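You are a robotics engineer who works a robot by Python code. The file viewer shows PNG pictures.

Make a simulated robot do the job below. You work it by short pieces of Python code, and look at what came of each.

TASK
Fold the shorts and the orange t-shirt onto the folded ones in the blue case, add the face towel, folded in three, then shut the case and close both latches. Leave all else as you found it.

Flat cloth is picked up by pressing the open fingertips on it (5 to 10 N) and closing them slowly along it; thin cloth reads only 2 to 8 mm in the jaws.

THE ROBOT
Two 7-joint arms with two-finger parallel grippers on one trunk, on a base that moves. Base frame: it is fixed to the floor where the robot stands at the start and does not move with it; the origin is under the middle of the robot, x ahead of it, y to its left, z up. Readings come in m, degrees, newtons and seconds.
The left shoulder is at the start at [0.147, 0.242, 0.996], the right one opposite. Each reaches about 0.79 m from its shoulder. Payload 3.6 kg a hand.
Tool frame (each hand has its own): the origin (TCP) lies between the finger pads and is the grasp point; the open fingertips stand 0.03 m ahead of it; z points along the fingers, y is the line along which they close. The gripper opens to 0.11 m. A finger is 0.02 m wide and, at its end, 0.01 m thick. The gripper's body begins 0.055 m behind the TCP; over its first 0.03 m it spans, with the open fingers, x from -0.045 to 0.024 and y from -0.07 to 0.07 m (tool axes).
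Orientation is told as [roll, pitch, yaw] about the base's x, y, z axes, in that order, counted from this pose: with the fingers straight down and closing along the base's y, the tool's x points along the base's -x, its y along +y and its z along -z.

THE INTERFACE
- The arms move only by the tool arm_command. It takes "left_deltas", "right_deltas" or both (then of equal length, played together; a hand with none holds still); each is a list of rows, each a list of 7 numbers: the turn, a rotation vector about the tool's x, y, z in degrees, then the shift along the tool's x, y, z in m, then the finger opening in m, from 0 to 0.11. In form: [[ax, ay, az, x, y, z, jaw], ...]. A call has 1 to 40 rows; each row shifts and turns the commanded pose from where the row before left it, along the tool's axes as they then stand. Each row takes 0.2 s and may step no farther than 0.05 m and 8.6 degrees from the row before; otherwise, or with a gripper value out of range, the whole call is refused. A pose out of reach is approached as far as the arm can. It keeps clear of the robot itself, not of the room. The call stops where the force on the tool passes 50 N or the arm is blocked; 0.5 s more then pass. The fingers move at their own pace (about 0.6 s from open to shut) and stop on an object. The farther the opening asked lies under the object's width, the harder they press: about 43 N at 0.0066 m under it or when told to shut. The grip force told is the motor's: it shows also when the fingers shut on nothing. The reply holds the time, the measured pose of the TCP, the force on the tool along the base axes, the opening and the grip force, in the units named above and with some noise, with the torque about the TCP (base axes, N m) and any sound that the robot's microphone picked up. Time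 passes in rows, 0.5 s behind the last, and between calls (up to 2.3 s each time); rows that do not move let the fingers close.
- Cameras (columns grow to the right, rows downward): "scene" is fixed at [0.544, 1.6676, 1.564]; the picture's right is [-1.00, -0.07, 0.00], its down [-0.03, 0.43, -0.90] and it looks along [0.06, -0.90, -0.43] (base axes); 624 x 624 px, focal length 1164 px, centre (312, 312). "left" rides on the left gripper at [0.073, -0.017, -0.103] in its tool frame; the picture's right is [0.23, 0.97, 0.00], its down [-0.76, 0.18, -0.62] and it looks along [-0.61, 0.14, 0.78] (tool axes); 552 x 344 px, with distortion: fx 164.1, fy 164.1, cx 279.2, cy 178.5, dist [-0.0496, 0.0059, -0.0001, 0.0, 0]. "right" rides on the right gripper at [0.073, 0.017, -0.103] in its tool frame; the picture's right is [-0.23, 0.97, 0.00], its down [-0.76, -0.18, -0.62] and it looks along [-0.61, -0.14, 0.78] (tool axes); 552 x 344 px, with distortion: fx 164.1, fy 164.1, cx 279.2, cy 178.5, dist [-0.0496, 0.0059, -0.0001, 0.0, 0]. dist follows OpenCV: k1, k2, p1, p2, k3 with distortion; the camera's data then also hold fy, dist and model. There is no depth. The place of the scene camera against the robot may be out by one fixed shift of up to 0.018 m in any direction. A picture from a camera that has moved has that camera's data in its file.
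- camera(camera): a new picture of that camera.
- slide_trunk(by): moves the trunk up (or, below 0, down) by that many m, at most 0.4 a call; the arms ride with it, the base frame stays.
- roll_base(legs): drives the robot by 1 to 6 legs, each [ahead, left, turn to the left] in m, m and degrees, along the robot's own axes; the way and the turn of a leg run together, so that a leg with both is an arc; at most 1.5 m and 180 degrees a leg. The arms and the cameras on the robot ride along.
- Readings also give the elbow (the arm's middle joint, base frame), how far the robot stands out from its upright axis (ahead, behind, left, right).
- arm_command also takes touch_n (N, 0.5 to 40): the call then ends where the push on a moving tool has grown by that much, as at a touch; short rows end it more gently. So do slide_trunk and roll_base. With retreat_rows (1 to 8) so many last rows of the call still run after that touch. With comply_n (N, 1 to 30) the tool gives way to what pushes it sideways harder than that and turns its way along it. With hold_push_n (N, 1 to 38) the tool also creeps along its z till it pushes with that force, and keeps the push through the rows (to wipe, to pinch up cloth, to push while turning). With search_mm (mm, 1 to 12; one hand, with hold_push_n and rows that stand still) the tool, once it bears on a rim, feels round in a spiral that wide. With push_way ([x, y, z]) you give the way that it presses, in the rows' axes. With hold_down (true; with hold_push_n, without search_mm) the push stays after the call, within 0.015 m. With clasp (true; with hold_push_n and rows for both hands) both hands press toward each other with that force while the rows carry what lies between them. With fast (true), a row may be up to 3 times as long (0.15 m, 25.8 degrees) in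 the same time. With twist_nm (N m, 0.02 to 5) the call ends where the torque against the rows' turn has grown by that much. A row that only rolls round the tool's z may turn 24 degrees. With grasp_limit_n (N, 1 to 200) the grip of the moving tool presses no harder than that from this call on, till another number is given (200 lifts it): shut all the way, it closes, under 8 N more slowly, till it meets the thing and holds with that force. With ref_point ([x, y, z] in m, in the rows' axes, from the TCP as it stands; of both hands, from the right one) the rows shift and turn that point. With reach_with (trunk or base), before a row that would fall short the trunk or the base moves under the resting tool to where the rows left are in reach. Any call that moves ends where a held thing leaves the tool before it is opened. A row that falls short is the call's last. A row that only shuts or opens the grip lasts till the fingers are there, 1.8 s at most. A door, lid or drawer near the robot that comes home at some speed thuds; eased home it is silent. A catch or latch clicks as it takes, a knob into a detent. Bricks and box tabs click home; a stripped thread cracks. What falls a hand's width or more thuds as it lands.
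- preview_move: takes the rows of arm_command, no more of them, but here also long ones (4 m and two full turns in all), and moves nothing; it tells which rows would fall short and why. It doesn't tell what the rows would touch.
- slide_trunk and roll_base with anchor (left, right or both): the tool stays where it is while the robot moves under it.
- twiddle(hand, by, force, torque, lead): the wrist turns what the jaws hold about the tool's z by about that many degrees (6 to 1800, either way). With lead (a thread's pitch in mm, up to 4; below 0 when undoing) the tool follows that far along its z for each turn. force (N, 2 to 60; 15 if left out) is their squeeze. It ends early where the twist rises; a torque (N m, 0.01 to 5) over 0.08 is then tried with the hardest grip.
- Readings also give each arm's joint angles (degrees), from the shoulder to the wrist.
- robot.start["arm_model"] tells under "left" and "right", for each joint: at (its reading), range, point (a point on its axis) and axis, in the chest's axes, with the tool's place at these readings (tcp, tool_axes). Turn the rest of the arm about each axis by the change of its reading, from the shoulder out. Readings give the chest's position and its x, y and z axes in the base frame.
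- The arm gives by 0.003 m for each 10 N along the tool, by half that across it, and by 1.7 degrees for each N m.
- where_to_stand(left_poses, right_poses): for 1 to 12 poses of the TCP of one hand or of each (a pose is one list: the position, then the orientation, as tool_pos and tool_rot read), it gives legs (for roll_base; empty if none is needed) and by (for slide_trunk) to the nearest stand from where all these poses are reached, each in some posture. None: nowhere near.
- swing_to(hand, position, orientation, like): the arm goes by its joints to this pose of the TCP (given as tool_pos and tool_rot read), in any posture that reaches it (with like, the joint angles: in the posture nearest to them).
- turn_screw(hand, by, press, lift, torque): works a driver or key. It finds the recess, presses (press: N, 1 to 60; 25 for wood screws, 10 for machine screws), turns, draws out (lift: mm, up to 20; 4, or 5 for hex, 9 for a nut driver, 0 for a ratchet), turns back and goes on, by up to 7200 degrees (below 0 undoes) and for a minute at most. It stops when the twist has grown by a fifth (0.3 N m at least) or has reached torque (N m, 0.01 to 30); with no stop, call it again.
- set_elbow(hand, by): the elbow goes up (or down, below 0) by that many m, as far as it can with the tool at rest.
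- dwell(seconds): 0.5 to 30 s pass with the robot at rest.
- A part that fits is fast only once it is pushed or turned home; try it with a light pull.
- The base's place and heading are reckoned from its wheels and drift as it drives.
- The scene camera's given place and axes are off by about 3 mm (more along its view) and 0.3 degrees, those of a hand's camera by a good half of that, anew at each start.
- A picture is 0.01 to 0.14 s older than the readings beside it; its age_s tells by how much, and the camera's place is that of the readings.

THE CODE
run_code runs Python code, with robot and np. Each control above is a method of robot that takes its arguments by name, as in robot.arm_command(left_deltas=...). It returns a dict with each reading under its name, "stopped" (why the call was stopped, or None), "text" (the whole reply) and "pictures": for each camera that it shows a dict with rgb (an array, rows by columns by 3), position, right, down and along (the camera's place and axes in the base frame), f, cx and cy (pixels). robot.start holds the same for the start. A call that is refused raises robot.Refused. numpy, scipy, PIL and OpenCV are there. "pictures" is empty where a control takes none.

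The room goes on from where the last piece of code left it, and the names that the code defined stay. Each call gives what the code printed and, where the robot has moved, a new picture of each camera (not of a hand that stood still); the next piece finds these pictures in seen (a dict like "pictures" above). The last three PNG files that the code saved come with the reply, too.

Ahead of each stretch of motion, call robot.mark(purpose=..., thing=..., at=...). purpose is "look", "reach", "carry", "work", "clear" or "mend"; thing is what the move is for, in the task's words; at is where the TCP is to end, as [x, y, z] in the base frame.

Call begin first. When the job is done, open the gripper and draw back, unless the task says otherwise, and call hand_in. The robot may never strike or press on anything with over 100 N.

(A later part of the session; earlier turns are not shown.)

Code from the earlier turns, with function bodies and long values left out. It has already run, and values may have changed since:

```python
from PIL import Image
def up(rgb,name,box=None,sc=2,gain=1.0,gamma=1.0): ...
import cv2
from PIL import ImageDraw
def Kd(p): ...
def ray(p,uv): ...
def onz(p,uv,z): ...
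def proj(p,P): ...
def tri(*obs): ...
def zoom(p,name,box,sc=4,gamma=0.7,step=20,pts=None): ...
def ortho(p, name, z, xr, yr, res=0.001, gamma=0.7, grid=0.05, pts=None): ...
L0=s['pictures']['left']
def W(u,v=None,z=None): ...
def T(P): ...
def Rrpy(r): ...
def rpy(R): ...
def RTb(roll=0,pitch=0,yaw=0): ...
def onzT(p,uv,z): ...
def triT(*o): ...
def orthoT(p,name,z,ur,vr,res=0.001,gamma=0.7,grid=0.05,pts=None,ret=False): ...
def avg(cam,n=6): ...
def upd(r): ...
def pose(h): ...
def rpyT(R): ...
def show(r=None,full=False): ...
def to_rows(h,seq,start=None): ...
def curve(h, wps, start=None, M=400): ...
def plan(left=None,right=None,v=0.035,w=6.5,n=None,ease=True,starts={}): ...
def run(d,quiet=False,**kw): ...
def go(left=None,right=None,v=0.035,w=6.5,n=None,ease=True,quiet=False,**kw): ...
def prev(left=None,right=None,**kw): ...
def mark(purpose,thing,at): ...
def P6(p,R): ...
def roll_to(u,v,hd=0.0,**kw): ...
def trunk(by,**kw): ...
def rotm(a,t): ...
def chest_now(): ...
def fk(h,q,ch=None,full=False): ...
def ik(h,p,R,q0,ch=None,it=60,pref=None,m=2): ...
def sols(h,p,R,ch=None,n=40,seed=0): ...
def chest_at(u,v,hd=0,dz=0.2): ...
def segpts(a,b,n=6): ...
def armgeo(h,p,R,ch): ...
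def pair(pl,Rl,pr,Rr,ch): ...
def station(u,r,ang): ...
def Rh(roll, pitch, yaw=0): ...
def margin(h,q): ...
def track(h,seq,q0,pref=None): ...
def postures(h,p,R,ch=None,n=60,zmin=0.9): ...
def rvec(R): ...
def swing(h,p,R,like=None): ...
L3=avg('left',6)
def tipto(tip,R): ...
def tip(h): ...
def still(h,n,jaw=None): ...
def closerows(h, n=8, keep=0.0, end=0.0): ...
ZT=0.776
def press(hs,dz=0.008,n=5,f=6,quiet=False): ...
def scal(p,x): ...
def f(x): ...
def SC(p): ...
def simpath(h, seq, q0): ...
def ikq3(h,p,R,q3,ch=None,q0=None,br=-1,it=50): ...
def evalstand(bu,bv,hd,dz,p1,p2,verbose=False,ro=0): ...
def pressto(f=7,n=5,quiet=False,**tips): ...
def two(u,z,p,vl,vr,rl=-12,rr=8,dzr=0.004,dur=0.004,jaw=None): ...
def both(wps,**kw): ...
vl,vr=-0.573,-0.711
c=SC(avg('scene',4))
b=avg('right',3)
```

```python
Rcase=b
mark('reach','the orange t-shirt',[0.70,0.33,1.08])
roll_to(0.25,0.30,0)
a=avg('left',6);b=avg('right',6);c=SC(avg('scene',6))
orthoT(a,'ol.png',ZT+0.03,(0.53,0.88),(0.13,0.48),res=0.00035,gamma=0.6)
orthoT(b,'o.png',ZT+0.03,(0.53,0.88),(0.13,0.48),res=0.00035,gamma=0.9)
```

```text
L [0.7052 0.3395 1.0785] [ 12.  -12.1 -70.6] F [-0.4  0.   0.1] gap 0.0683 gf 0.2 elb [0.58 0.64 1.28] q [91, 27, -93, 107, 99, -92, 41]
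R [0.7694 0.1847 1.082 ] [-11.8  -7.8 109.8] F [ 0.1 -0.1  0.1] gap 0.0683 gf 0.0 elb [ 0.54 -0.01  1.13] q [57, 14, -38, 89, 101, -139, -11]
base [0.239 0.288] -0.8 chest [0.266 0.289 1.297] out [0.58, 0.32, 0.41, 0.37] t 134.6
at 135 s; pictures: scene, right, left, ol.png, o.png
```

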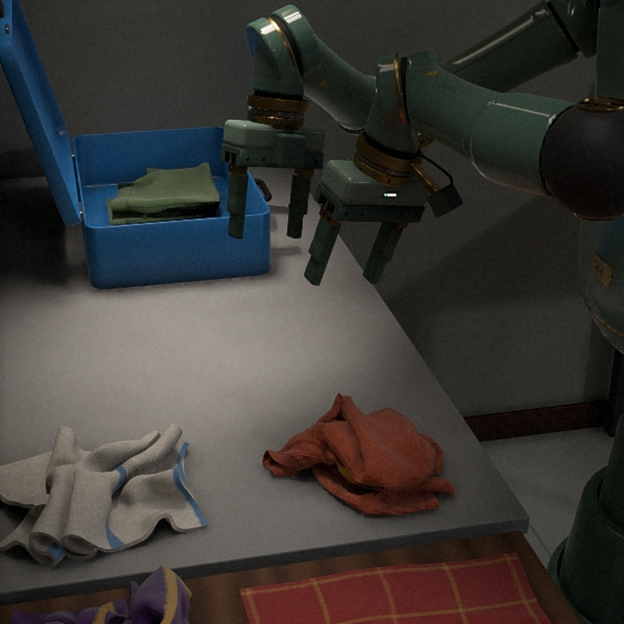

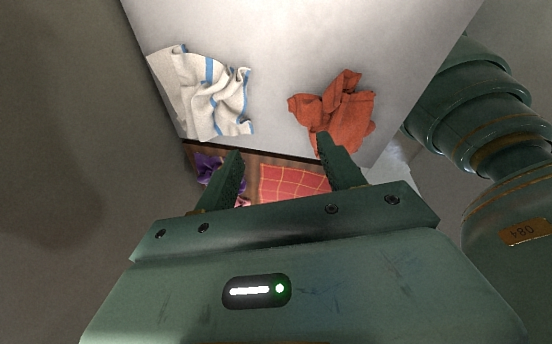

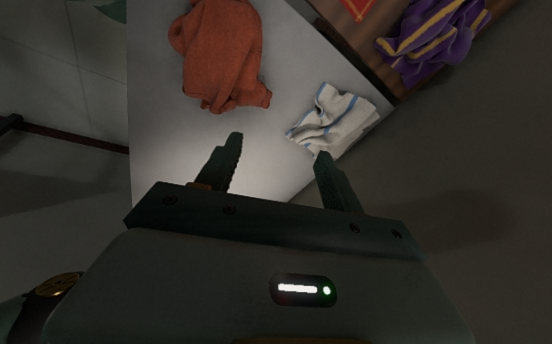

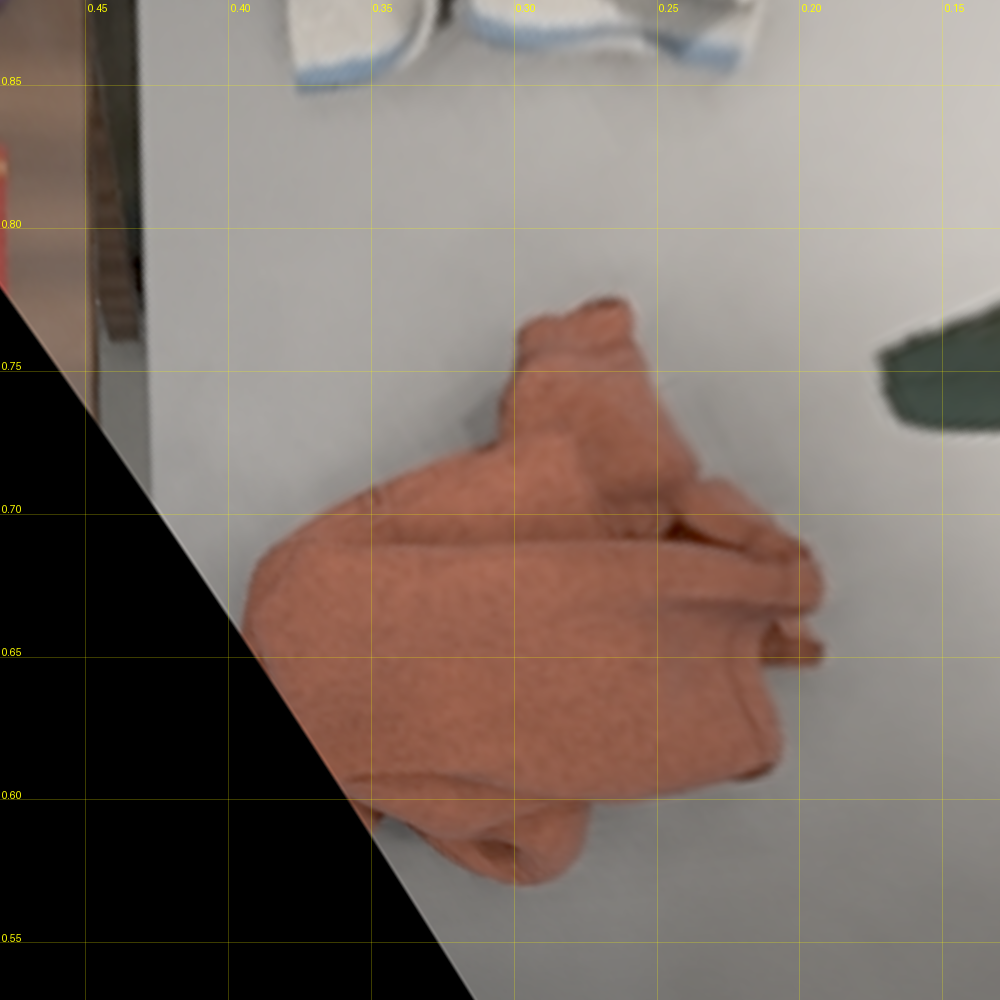

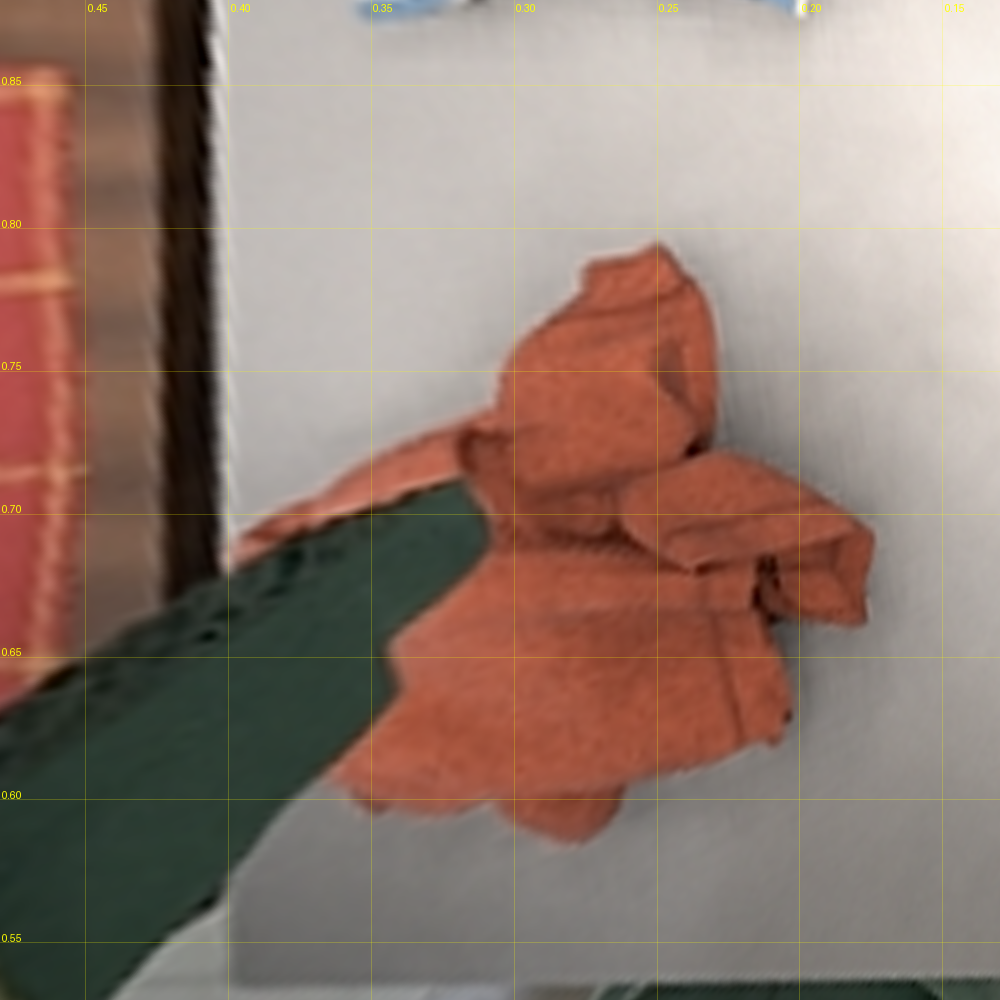

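```python
def sharp(p,name,box,sc,lo=2,hi=99,step=10):
    x=np.asarray(p['rgb'],float)[box[1]:box[3],box[0]:box[2]]
    x=cv2.resize(x,None,fx=sc,fy=sc,interpolation=cv2.INTER_LANCZOS4)
    x=x+1.0*(x-cv2.GaussianBlur(x,(0,0),sc*1.5))
    x=np.clip(x,0,255); m=np.percentile(x[...,0],hi); x=np.clip(x/m,0,1)**0.7*255
    im=Image.fromarray(x.astype(np.uint8)); d=ImageDraw.Draw(im)
    for u in range((box[0]//step+1)*step,box[2],step):
        xx=(u-box[0]+.5)*sc; d.line([(xx,0),(xx,8)],fill='blue'); d.text((xx+2,8),str(u),fill='blue')
    for v in range((box[1]//step+1)*step,box[3],step):
        y=(v-box[1]+.5)*sc; d.line([(0,y),(8,y)],fill='blue'); d.text((10,y-5),str(v),fill='blue')
    im.save(name)
A5,B5,C5=avg('left',12),avg('right',12),SC(avg('scene',16))
sharp(B5,'b.png',(275,58,390,170),9);sharp(A5,'a.png',(158,0,283,125),8);sharp(C5,'c.png',(250,385,465,525),6)
```

```text
at 135 s; pictures: b.png, a.png, c.png
```

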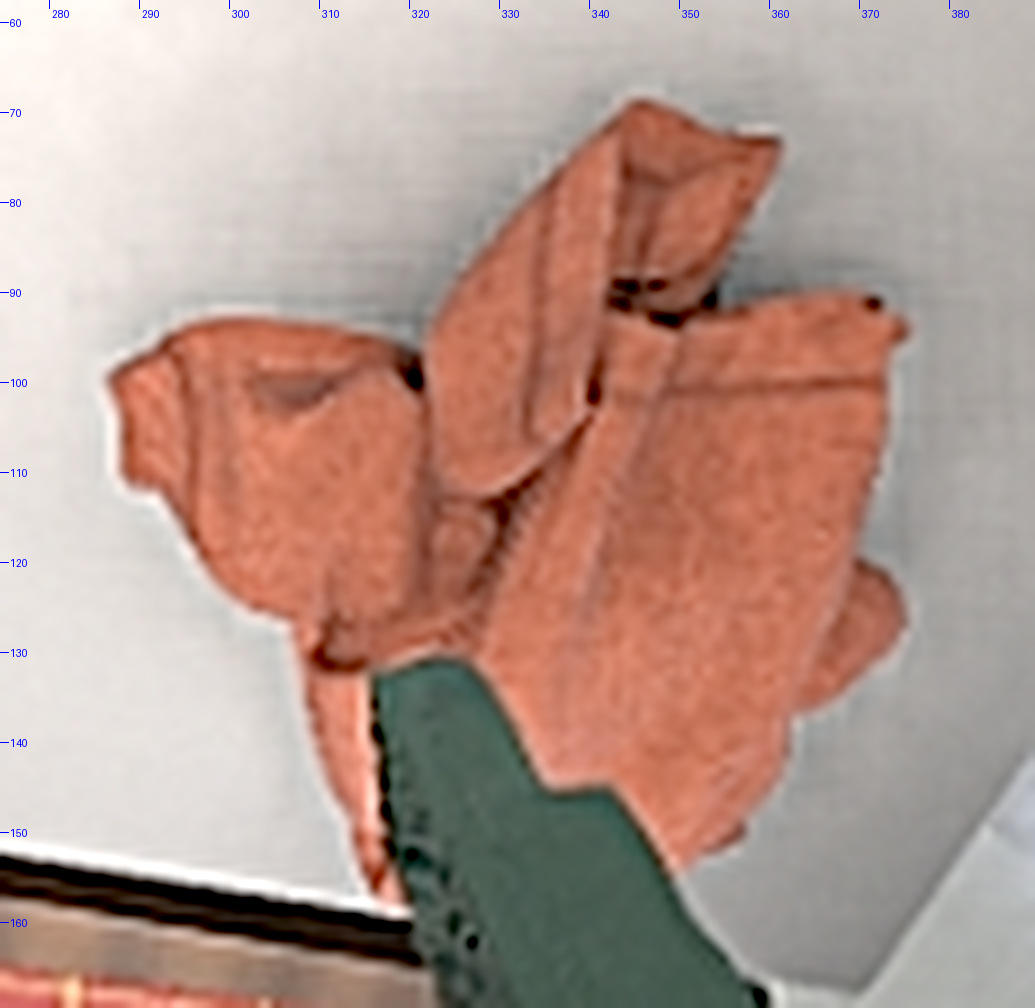

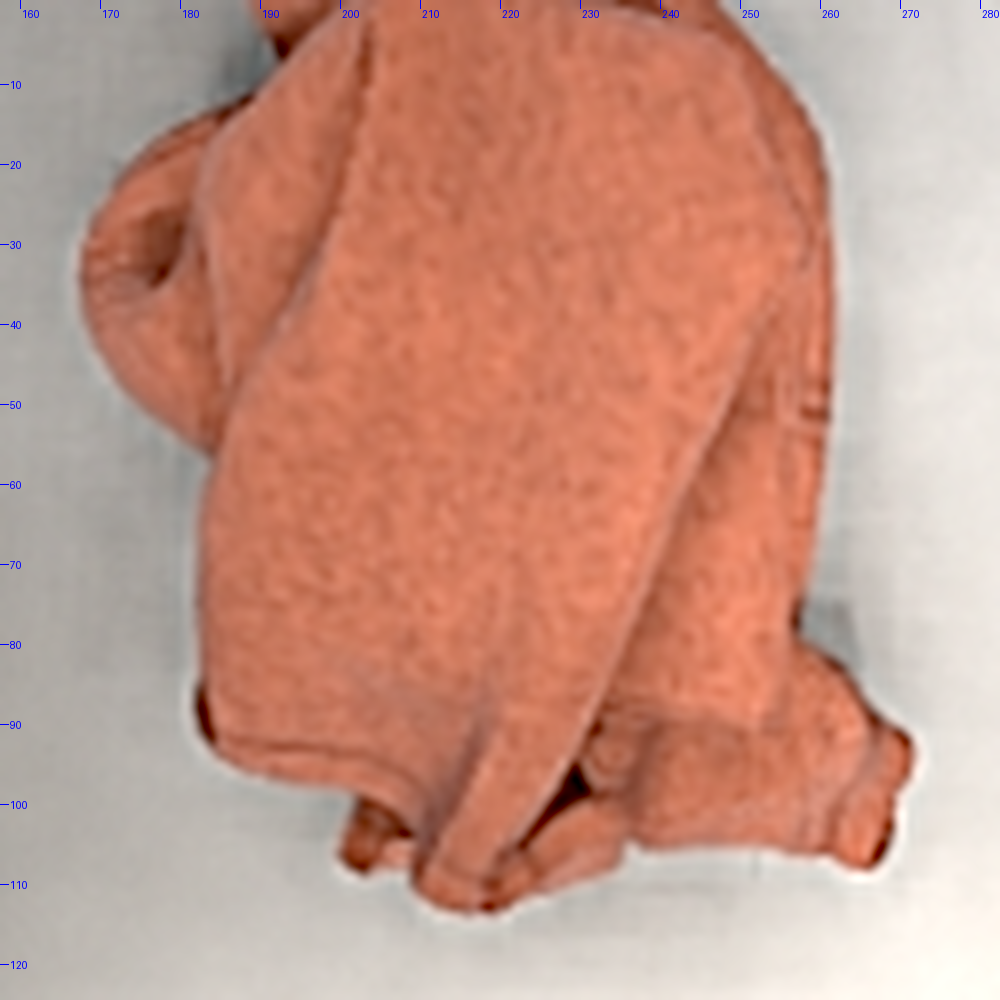

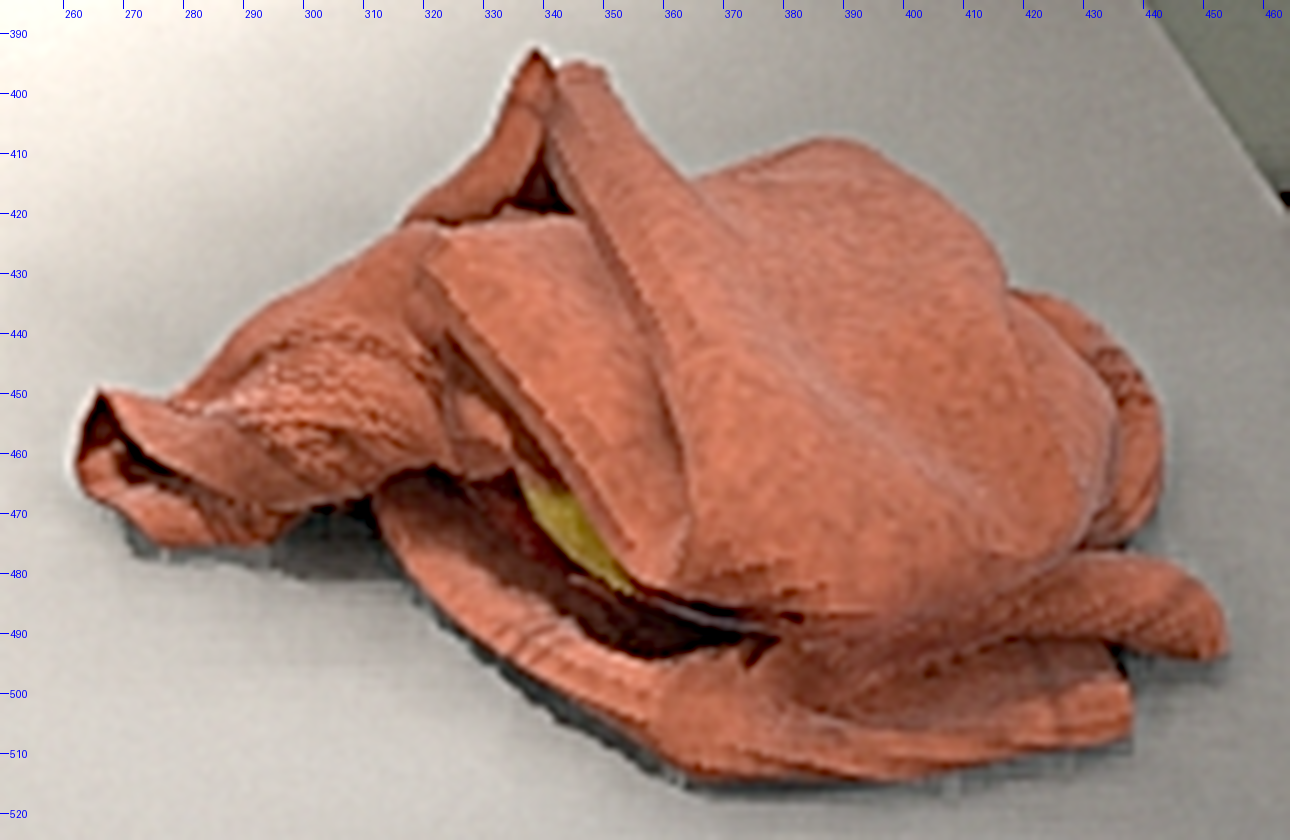

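```python
print('far sleeve',triT((B5,(287,100)),(A5,(266,107))),triT((B5,(289,111)),(A5,(271,93))))
print('with scene',triT((B5,(287,100)),(A5,(266,107)),(C5,(266,450))))
for uv in((437,498),(437,508),(425,503),(452,490),(340,493),(365,513),(272,475),(310,468)):
    print(uv,onzT(C5,uv,0.79),onzT(C5,uv,0.80))
zoom(L0,'a.png',(225,150,335,215),10,gamma=0.6,step=10)
sharp(L3,'b.png',(285,105,405,205),9)
```

```text
far sleeve (array([0.788 , 0.2563, 0.7853]), [0.0077, 0.0077]) (array([0.7821, 0.2876, 0.7755]), [0.0062, 0.0062])
with scene (array([0.7913, 0.2535, 0.793 ]), [0.0041, 0.0132, 0.0105])
(437, 498) [0.6246 0.382  0.79  ] [0.6296 0.3956 0.8   ]
(437, 508) [0.6308 0.4007 0.79  ] [0.6357 0.4141 0.8   ]
(425, 503) [0.6411 0.3884 0.79  ] [0.6459 0.4019 0.8   ]
(452, 490) [0.6026 0.3705 0.79  ] [0.6078 0.3842 0.8   ]
(340, 493) [0.7312 0.3477 0.79  ] [0.7348 0.3618 0.8   ]
(365, 513) [0.7131 0.3921 0.79  ] [0.7169 0.4055 0.8   ]
(272, 475) [0.8011 0.2938 0.79  ] [0.8038 0.3086 0.8   ]
(310, 468) [0.7538 0.2891 0.79  ] [0.7571 0.3039 0.8   ]
at 135 s; pictures: a.png, b.png
```

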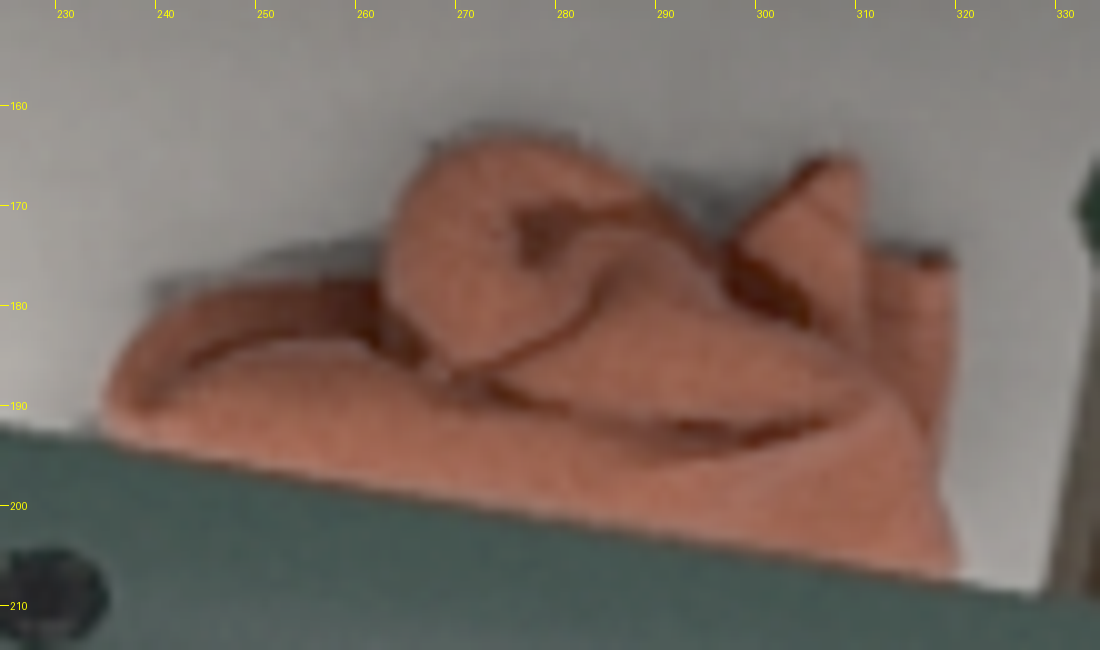

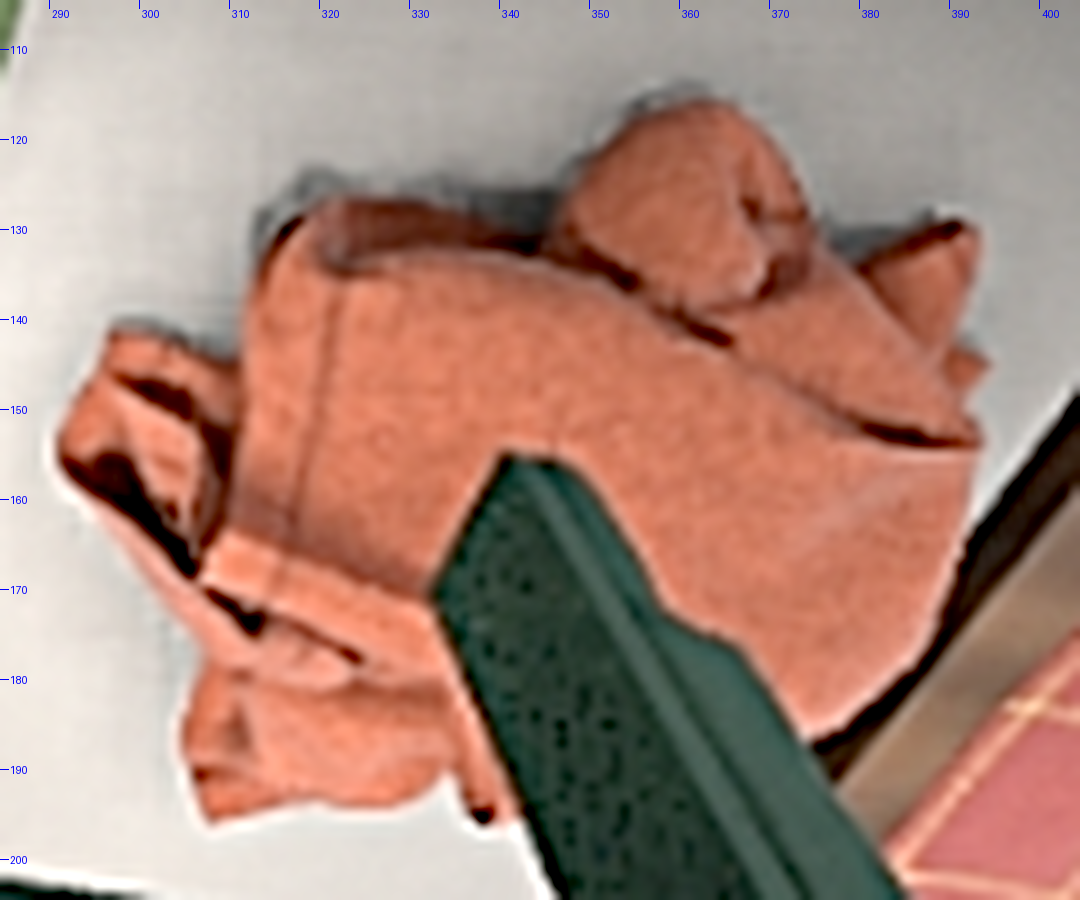

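```python
mark('reach','the orange t-shirt',[0.615,0.39,0.93])
Rl=Rh(0,0,0);Rr=Rh(0,0,180)
mv=dict(left=[([0.615,0.40,1.07],Rl,0.05)],right=[([0.775,0.22,1.07],Rh(10,0,180),0.075)],v=0.035,w=7.5)
r=prev(**mv)
if 'fall short' not in r['text']:
    go(**mv,quiet=True)
    trunk(-0.15)
```

```text
12 rows: every row is in reach
L [0.6136 0.4002 0.9213] [ 0.2  0.  -0.1] F [ 0.2 -0.1  0.2] gap 0.0504 gf 0.1 elb [0.6  0.67 1.22] q [118, 32, -115, 129, 115, -82, 117]
R [0.7738 0.2192 0.9212] [ -9.9   0.3 180. ] F [-0.2  0.3  0.1] gap 0.0743 gf 0.1 elb [ 0.61 -0.04  1.04] q [79, 21, -65, 88, 114, -119, -79]
base [0.239 0.288] -0.8 chest [0.308 0.289 1.148] out [0.63, 0.32, 0.46, 0.4] t 139.8
travel [-0.26, 0.503]
at 140 s; pictures: scene, right, left
```

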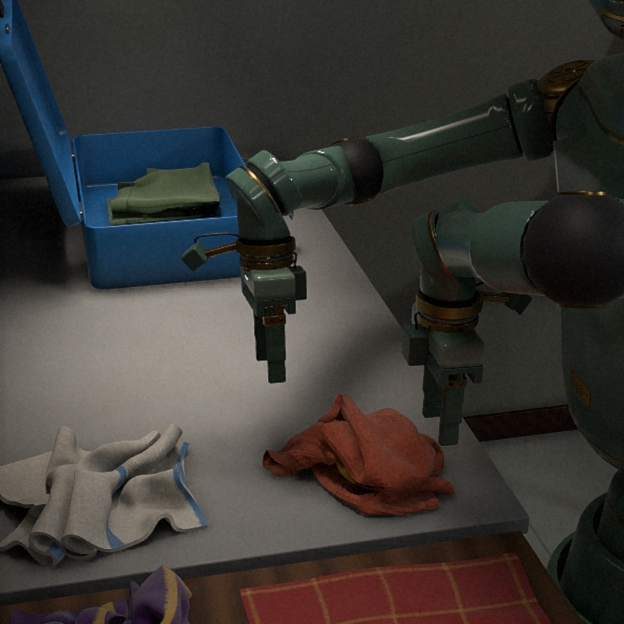

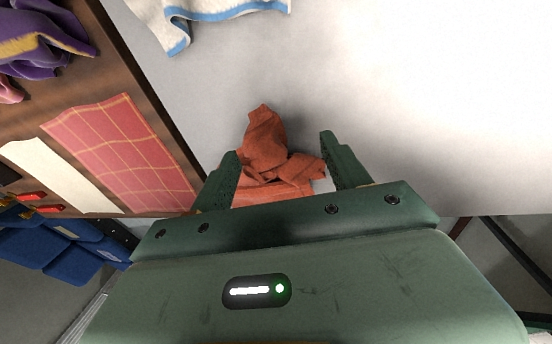

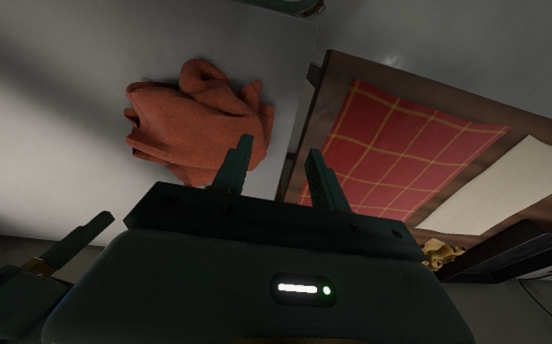

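```python
A6,B6=avg('left',10),avg('right',10)
sharp(A6,'a.png',(165,45,295,175),8);sharp(B6,'b.png',(215,90,335,210),8)
o1=orthoT(A6,'o1.png',ZT+0.015,(0.55,0.75),(0.25,0.45),res=0.0003,gamma=0.45,grid=0.02);o2=orthoT(B6,'o2.png',ZT+0.015,(0.65,0.85),(0.16,0.36),res=0.0003,gamma=0.8,grid=0.02)
def hcat(names,out):
    ims=[Image.open(n) for n in names]; H=max(i.height for i in ims); im=Image.new('RGB',(sum(i.width for i in ims),H)); x=0
    for i in ims: im.paste(i,(x,0)); x+=i.width
    im.save(out)
    import os
    for n in names: os.remove(n)
hcat(['o1.png','o2.png'],'o.png')
```

```text
at 140 s; pictures: a.png, b.png, o.png
```

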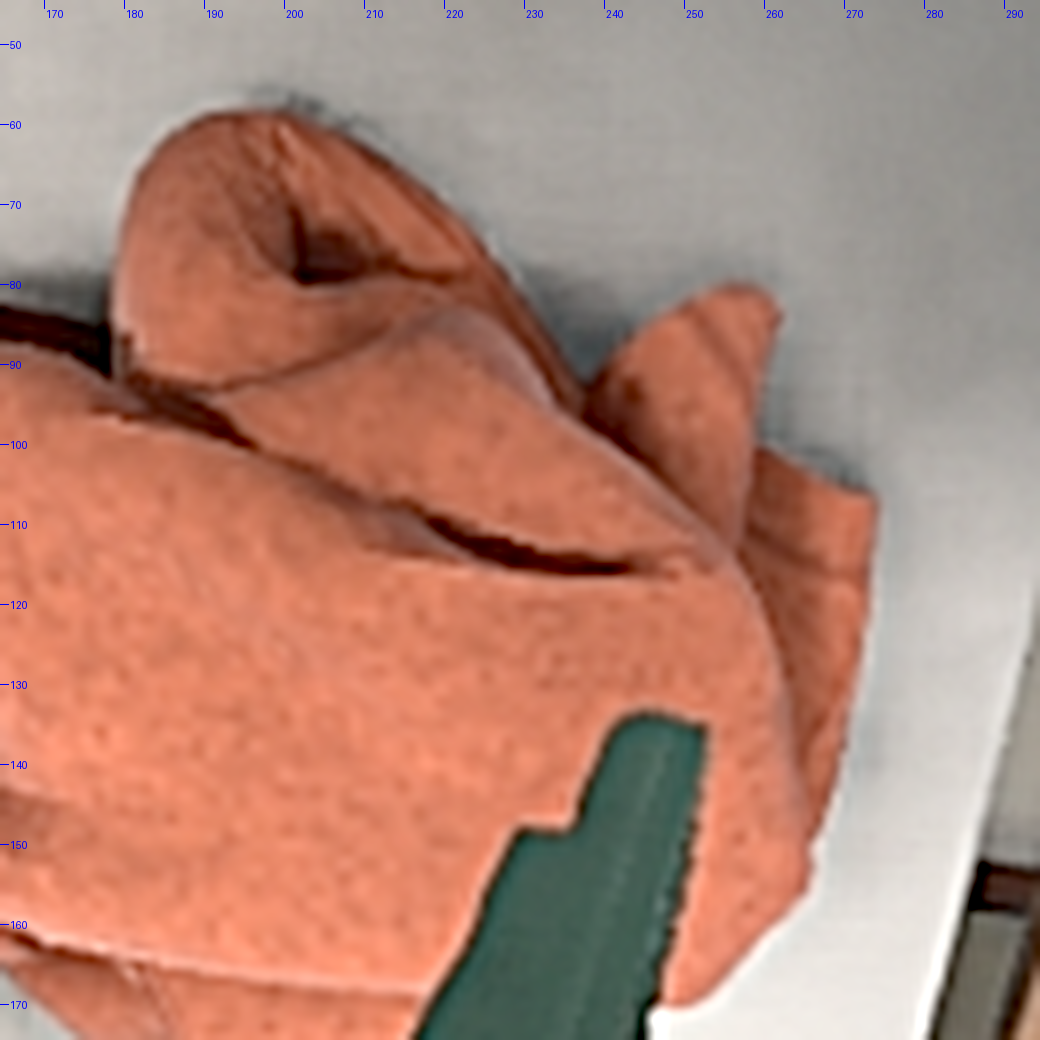

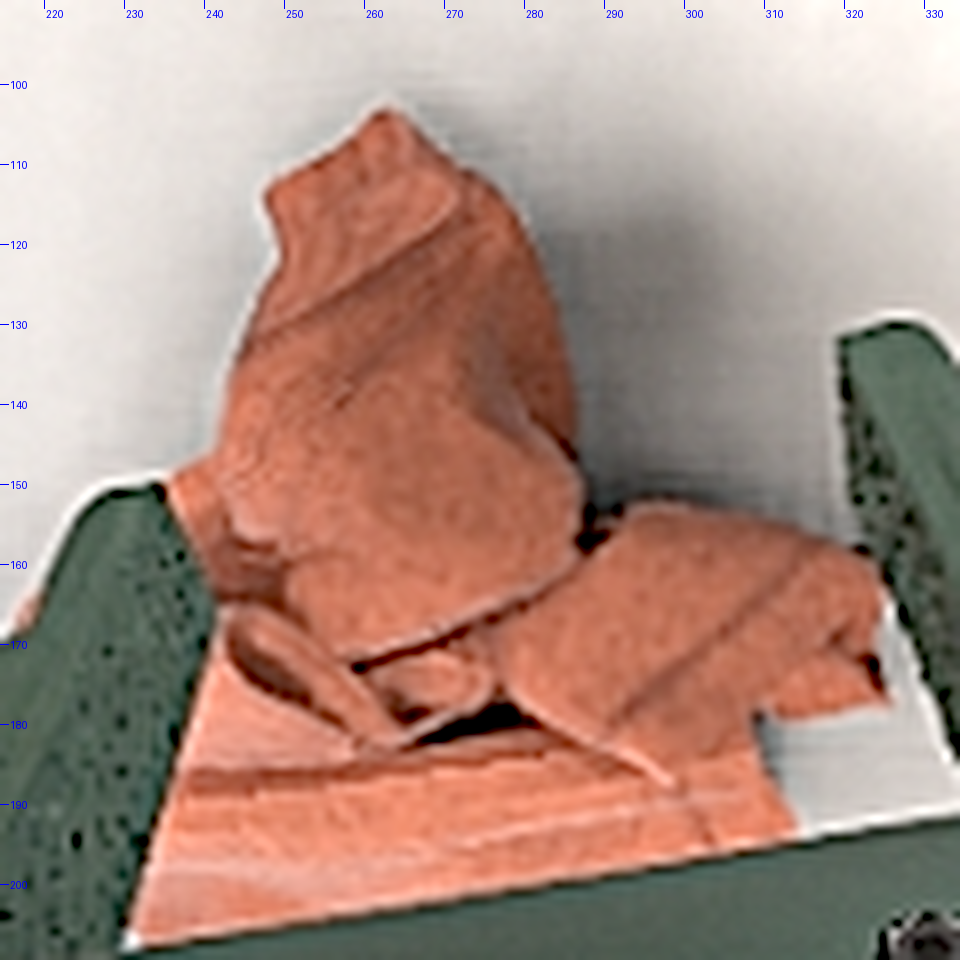

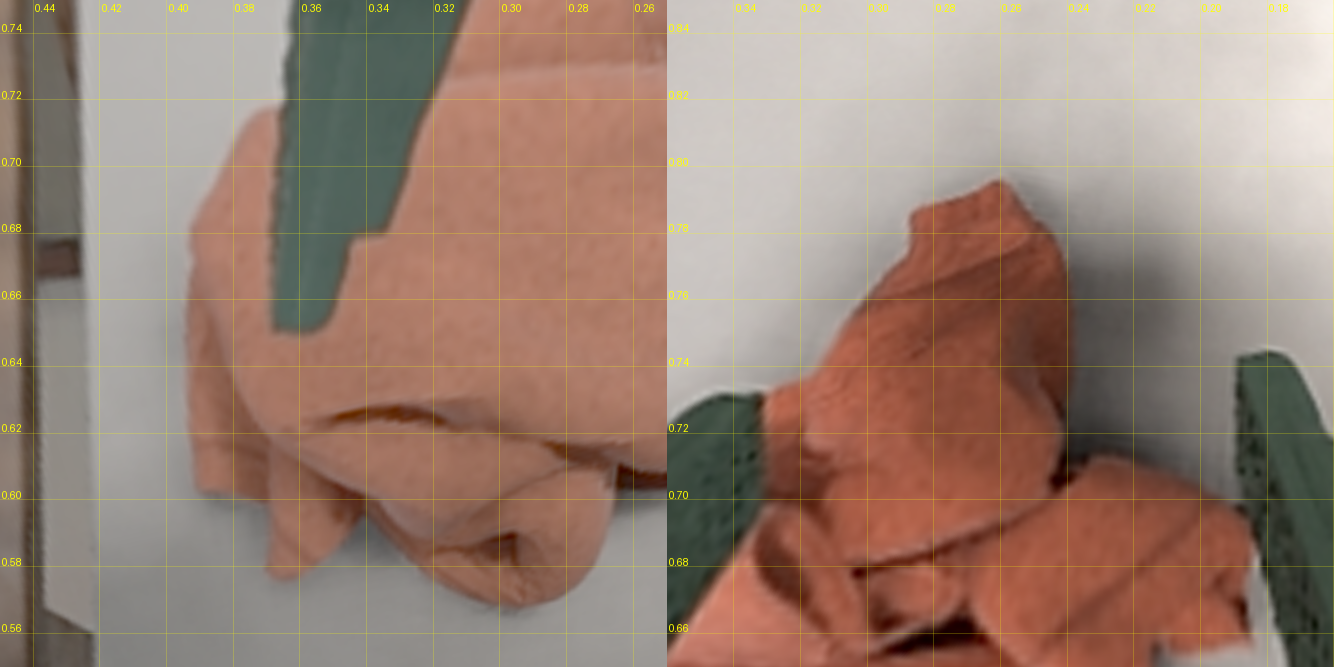

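```python
Rl=Rh(0,0,0);Rr=Rh(0,0,180)
mark('reach','the orange t-shirt',[0.609,0.388,0.808])
go(left=[(tipto([0.609,0.394,ZT+0.06],Rl),Rl,0.034),(tipto([0.609,0.389,ZT+0.015],Rl),Rl,0.034)],right=[(tipto([0.775,0.266,ZT+0.065],Rr),Rr,0.072),(tipto([0.775,0.268,ZT+0.017],Rr),Rr,0.072)],v=0.025,quiet=True)
press(['left','right'],0.008,4,5)
a=avg('left',3);b=avg('right',3)
zoom(a,'a.png',(200,80,360,200),6,gamma=0.45);zoom(b,'b.png',(200,80,360,200),6,gamma=0.7)
```

```text
| left joints allow a turn about the tool's z of: [290.0, -50.0]
  | right joints allow a turn about the tool's z of: [260.0, -80.0]
L [0.6092 0.3884 0.8151] [-0.4 -0.4  0. ] F [0.7 0.5 5.5] gap 0.0343 gf 0.1 elb [0.62 0.65 1.14] q [102, 27, -121, 122, 95, -76, 121]
R [0.7749 0.2688 0.8093] [  -0.3   -0.3 -179.9] F [-1.7 -1.5  5. ] gap 0.0713 gf 0.0 elb [0.6  0.03 1.  ] q [72, 7, -73, 71, 96, -112, -85]
base [0.239 0.288] -0.8 chest [0.308 0.288 1.148] out [0.64, 0.32, 0.43, 0.32] t 143.3
tips [array([0.6095, 0.3882, 0.7851]), array([0.7748, 0.269 , 0.7793])]
at 144 s; pictures: scene, right, left, a.png, b.png
```

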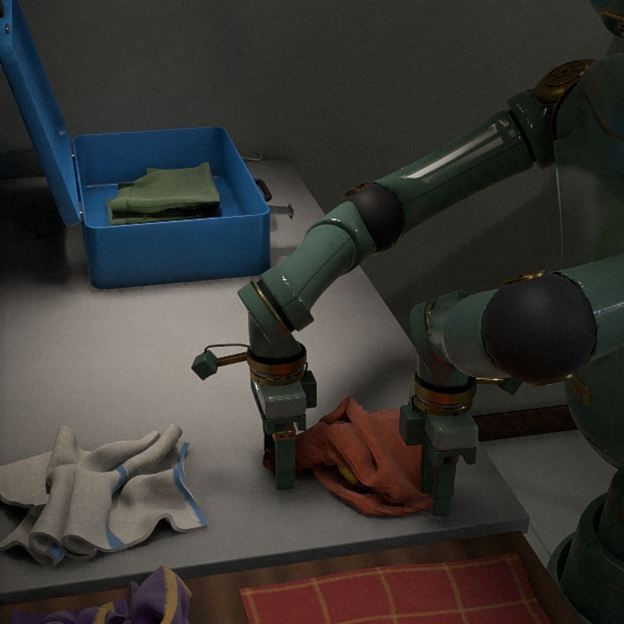

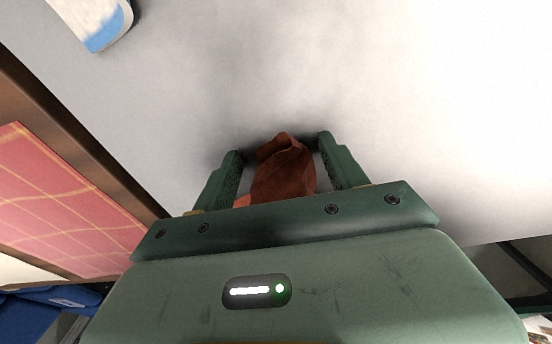

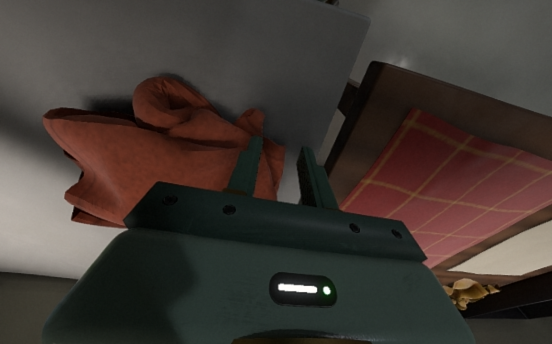

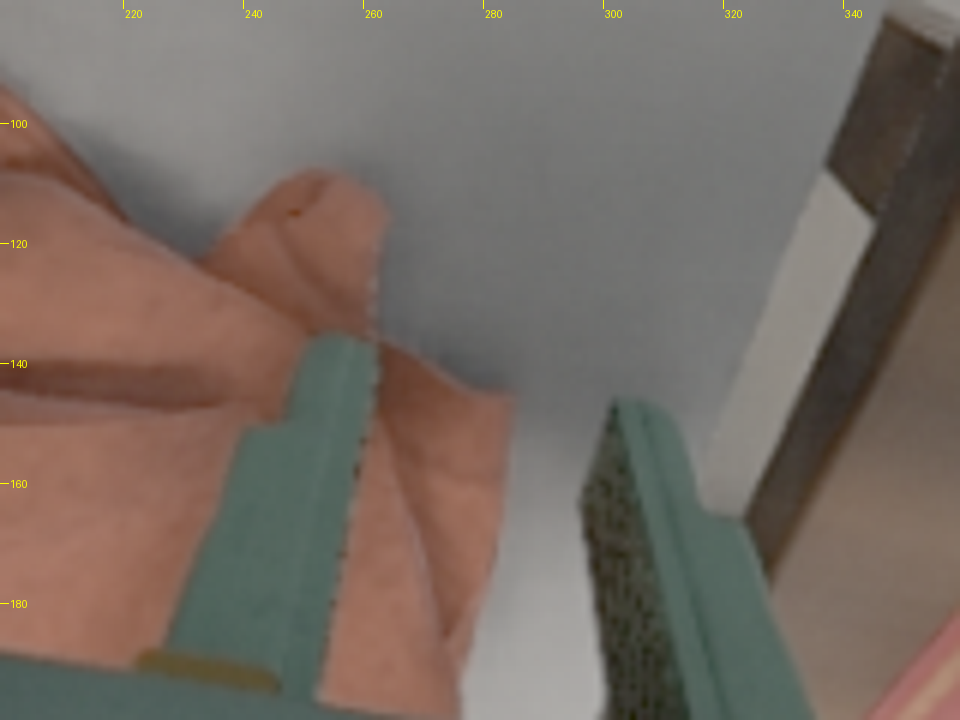

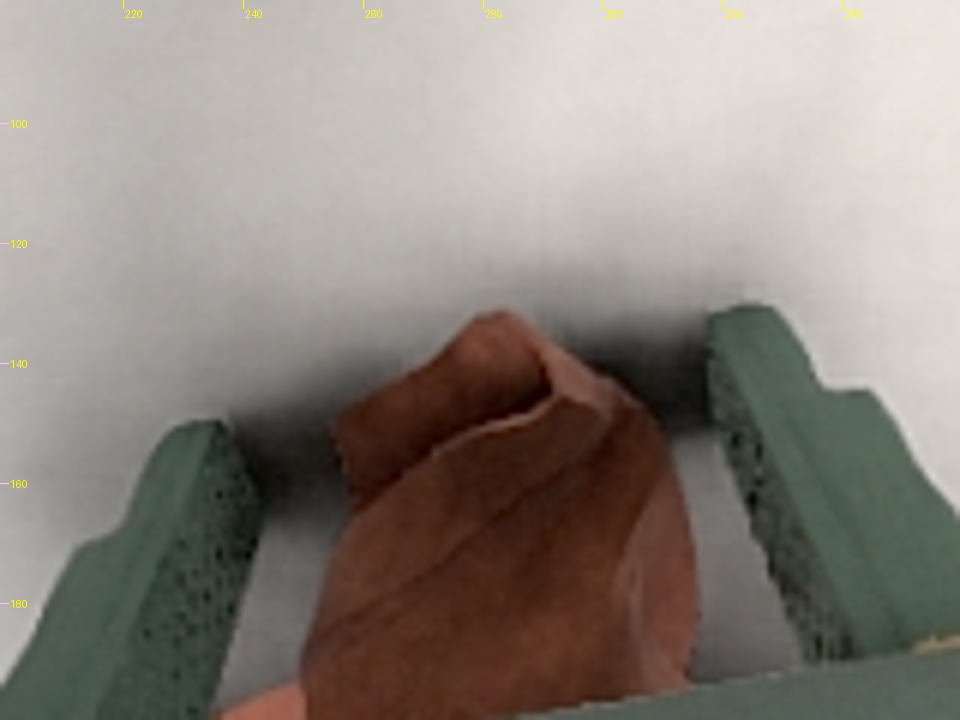

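```python
Rl=Rh(-7,0,0)
mark('work','the orange t-shirt',[0.606,0.382,0.808])
go(left=[(tipto([0.605,0.394,ZT+0.016],Rl),Rl,0.034)],v=0.006,ease=False,quiet=True)
press(['left'],0.008,4,5,quiet=True)
a=avg('left',3);zoom(a,'a.png',(200,80,360,200),6,gamma=0.45)
r=run({'left_deltas':closerows('left',8,-0.8)+still('left',1,0.0),'right_deltas':closerows('right',8)+still('right',1,0.0)},hold_push_n=4)
a=avg('left',3);b=avg('right',3)
zoom(a,'a2.png',(200,80,360,200),6,gamma=0.45);zoom(b,'b.png',(200,80,360,200),6,gamma=0.7)
```

```text
tips [array([0.605 , 0.3922, 0.7806])]
  | left joints allow a turn about the tool's z of: [290.0, -50.0]
  | right joints allow a turn about the tool's z of: [260.0, -80.0]
L [0.6051 0.3829 0.81  ] [-6.9  0.4  0.2] F [0.  0.5 3.6] gap 0.0021 gf 15.3 elb [0.61 0.67 1.12] q [99, 32, -119, 124, 90, -70, 117]
R [0.775  0.2693 0.809 ] [ -0.2  -0.2 180. ] F [-0.2  1.6  3.3] gap 0.0046 gf 27.9 elb [0.6  0.03 1.  ] q [72, 7, -73, 71, 96, -112, -84]
base [0.239 0.288] -0.8 chest [0.308 0.289 1.148] out [0.64, 0.32, 0.45, 0.32] t 148.7
at 150 s; pictures: scene, right, left, a.png, a2.png, b.png
```

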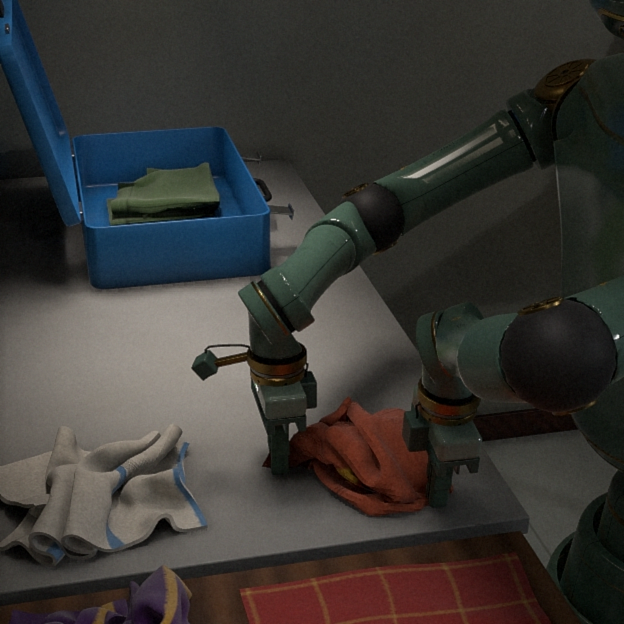

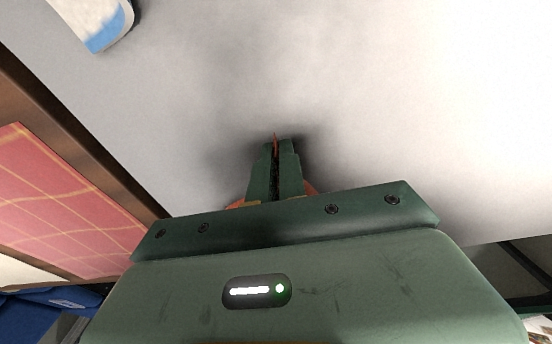

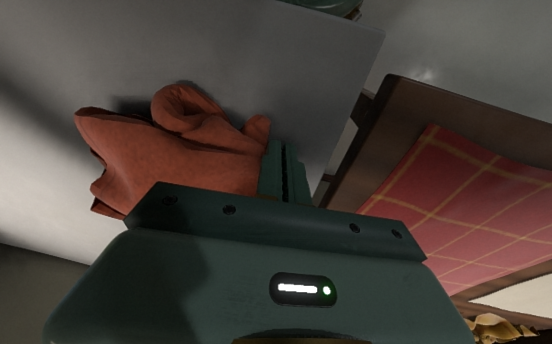

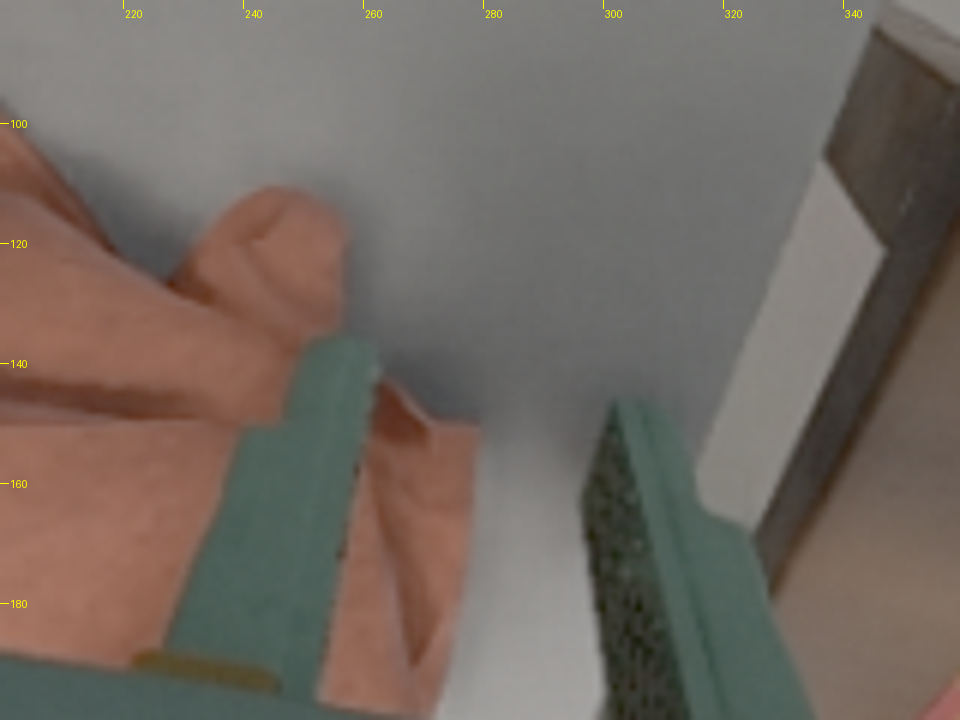

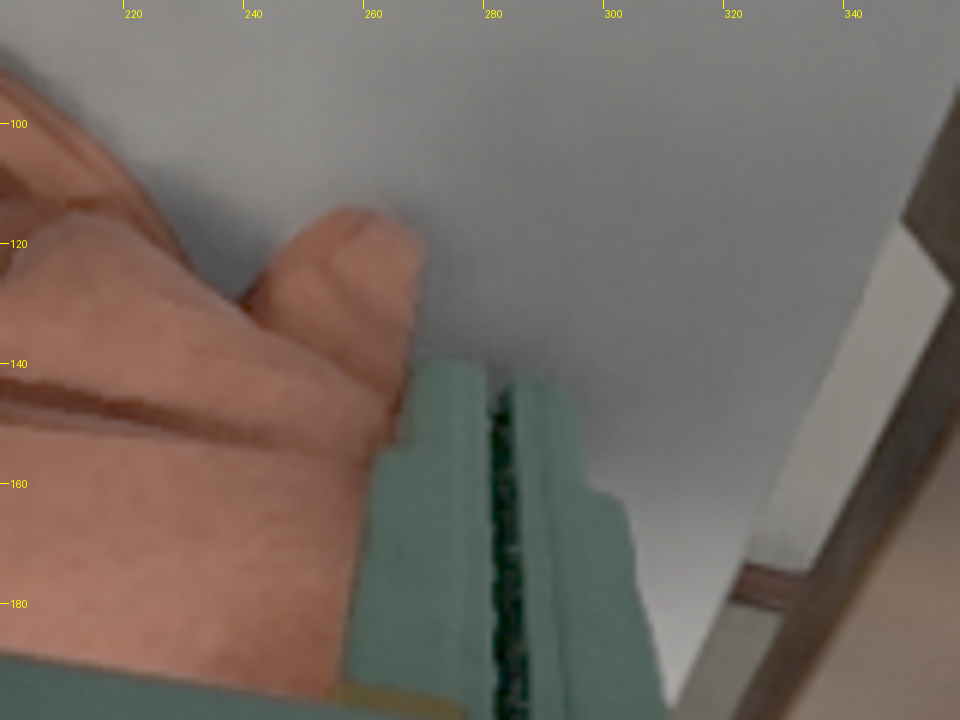

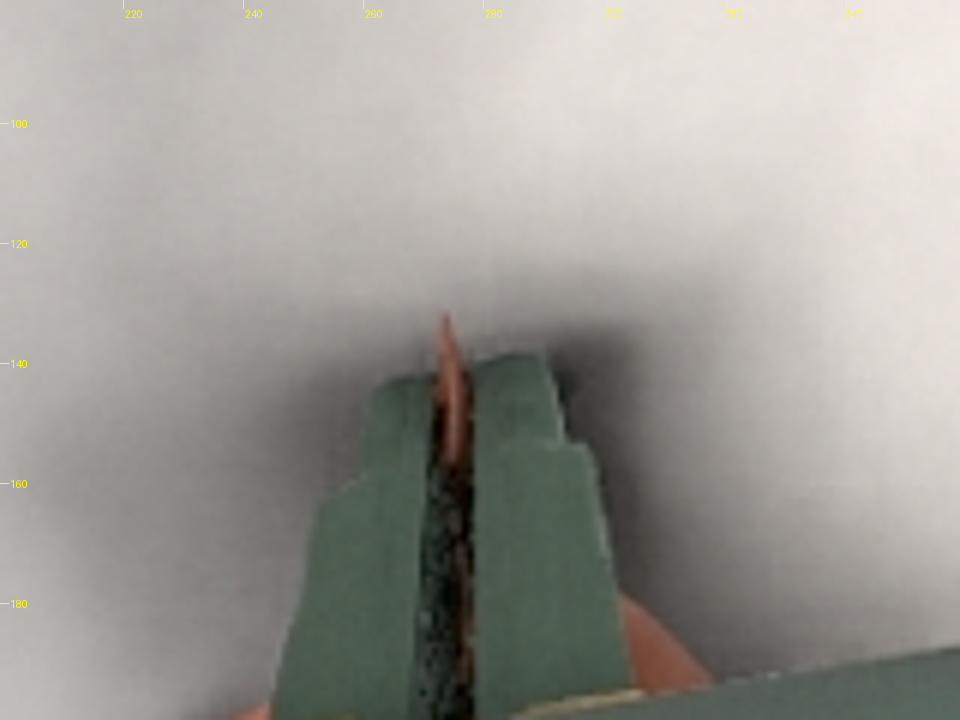

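```python
mark('work','the orange t-shirt',[0.69,0.33,1.05])
mv=dict(left=[([0.615,0.385,0.87],Rh(-5,0,-10)),([0.66,0.36,0.97],Rh(0,0,-50)),([0.70,0.33,1.05],Rh(0,0,-90))],
        right=[([0.775,0.24,0.87],Rh(0,0,170)),([0.745,0.14,0.97],Rh(0,0,130)),([0.70,0.06,1.05],Rh(0,0,90))],v=0.025,w=7)
r=prev(**mv)
if 'fall short' not in r['text']: go(**mv)
```

```text
17 rows: every row is in reach
  | left joints allow a turn about the tool's z of: [230.0, -180.0]
  | right joints allow a turn about the tool's z of: [190.0, -220.0]
L [0.6998 0.3288 1.0485] [  0.    0.  -90.1] F [ 0.1 -0.5 -0.1] gap 0.0021 gf 15.6 elb [0.62 0.61 1.24] q [119, 20, -95, 100, 141, -108, 24]
R [0.7009 0.0597 1.0489] [-0.1  0.1 90.1] F [-0.2  0.4 -0.8] gap 0.0044 gf 26.8 elb [ 0.54 -0.18  1.2 ] q [114, 50, -89, 111, 143, -121, 13]
base [0.239 0.288] -0.8 chest [0.309 0.289 1.148] out [0.52, 0.32, 0.38, 0.52] t 154.3
at 155 s; pictures: scene, right, left
```

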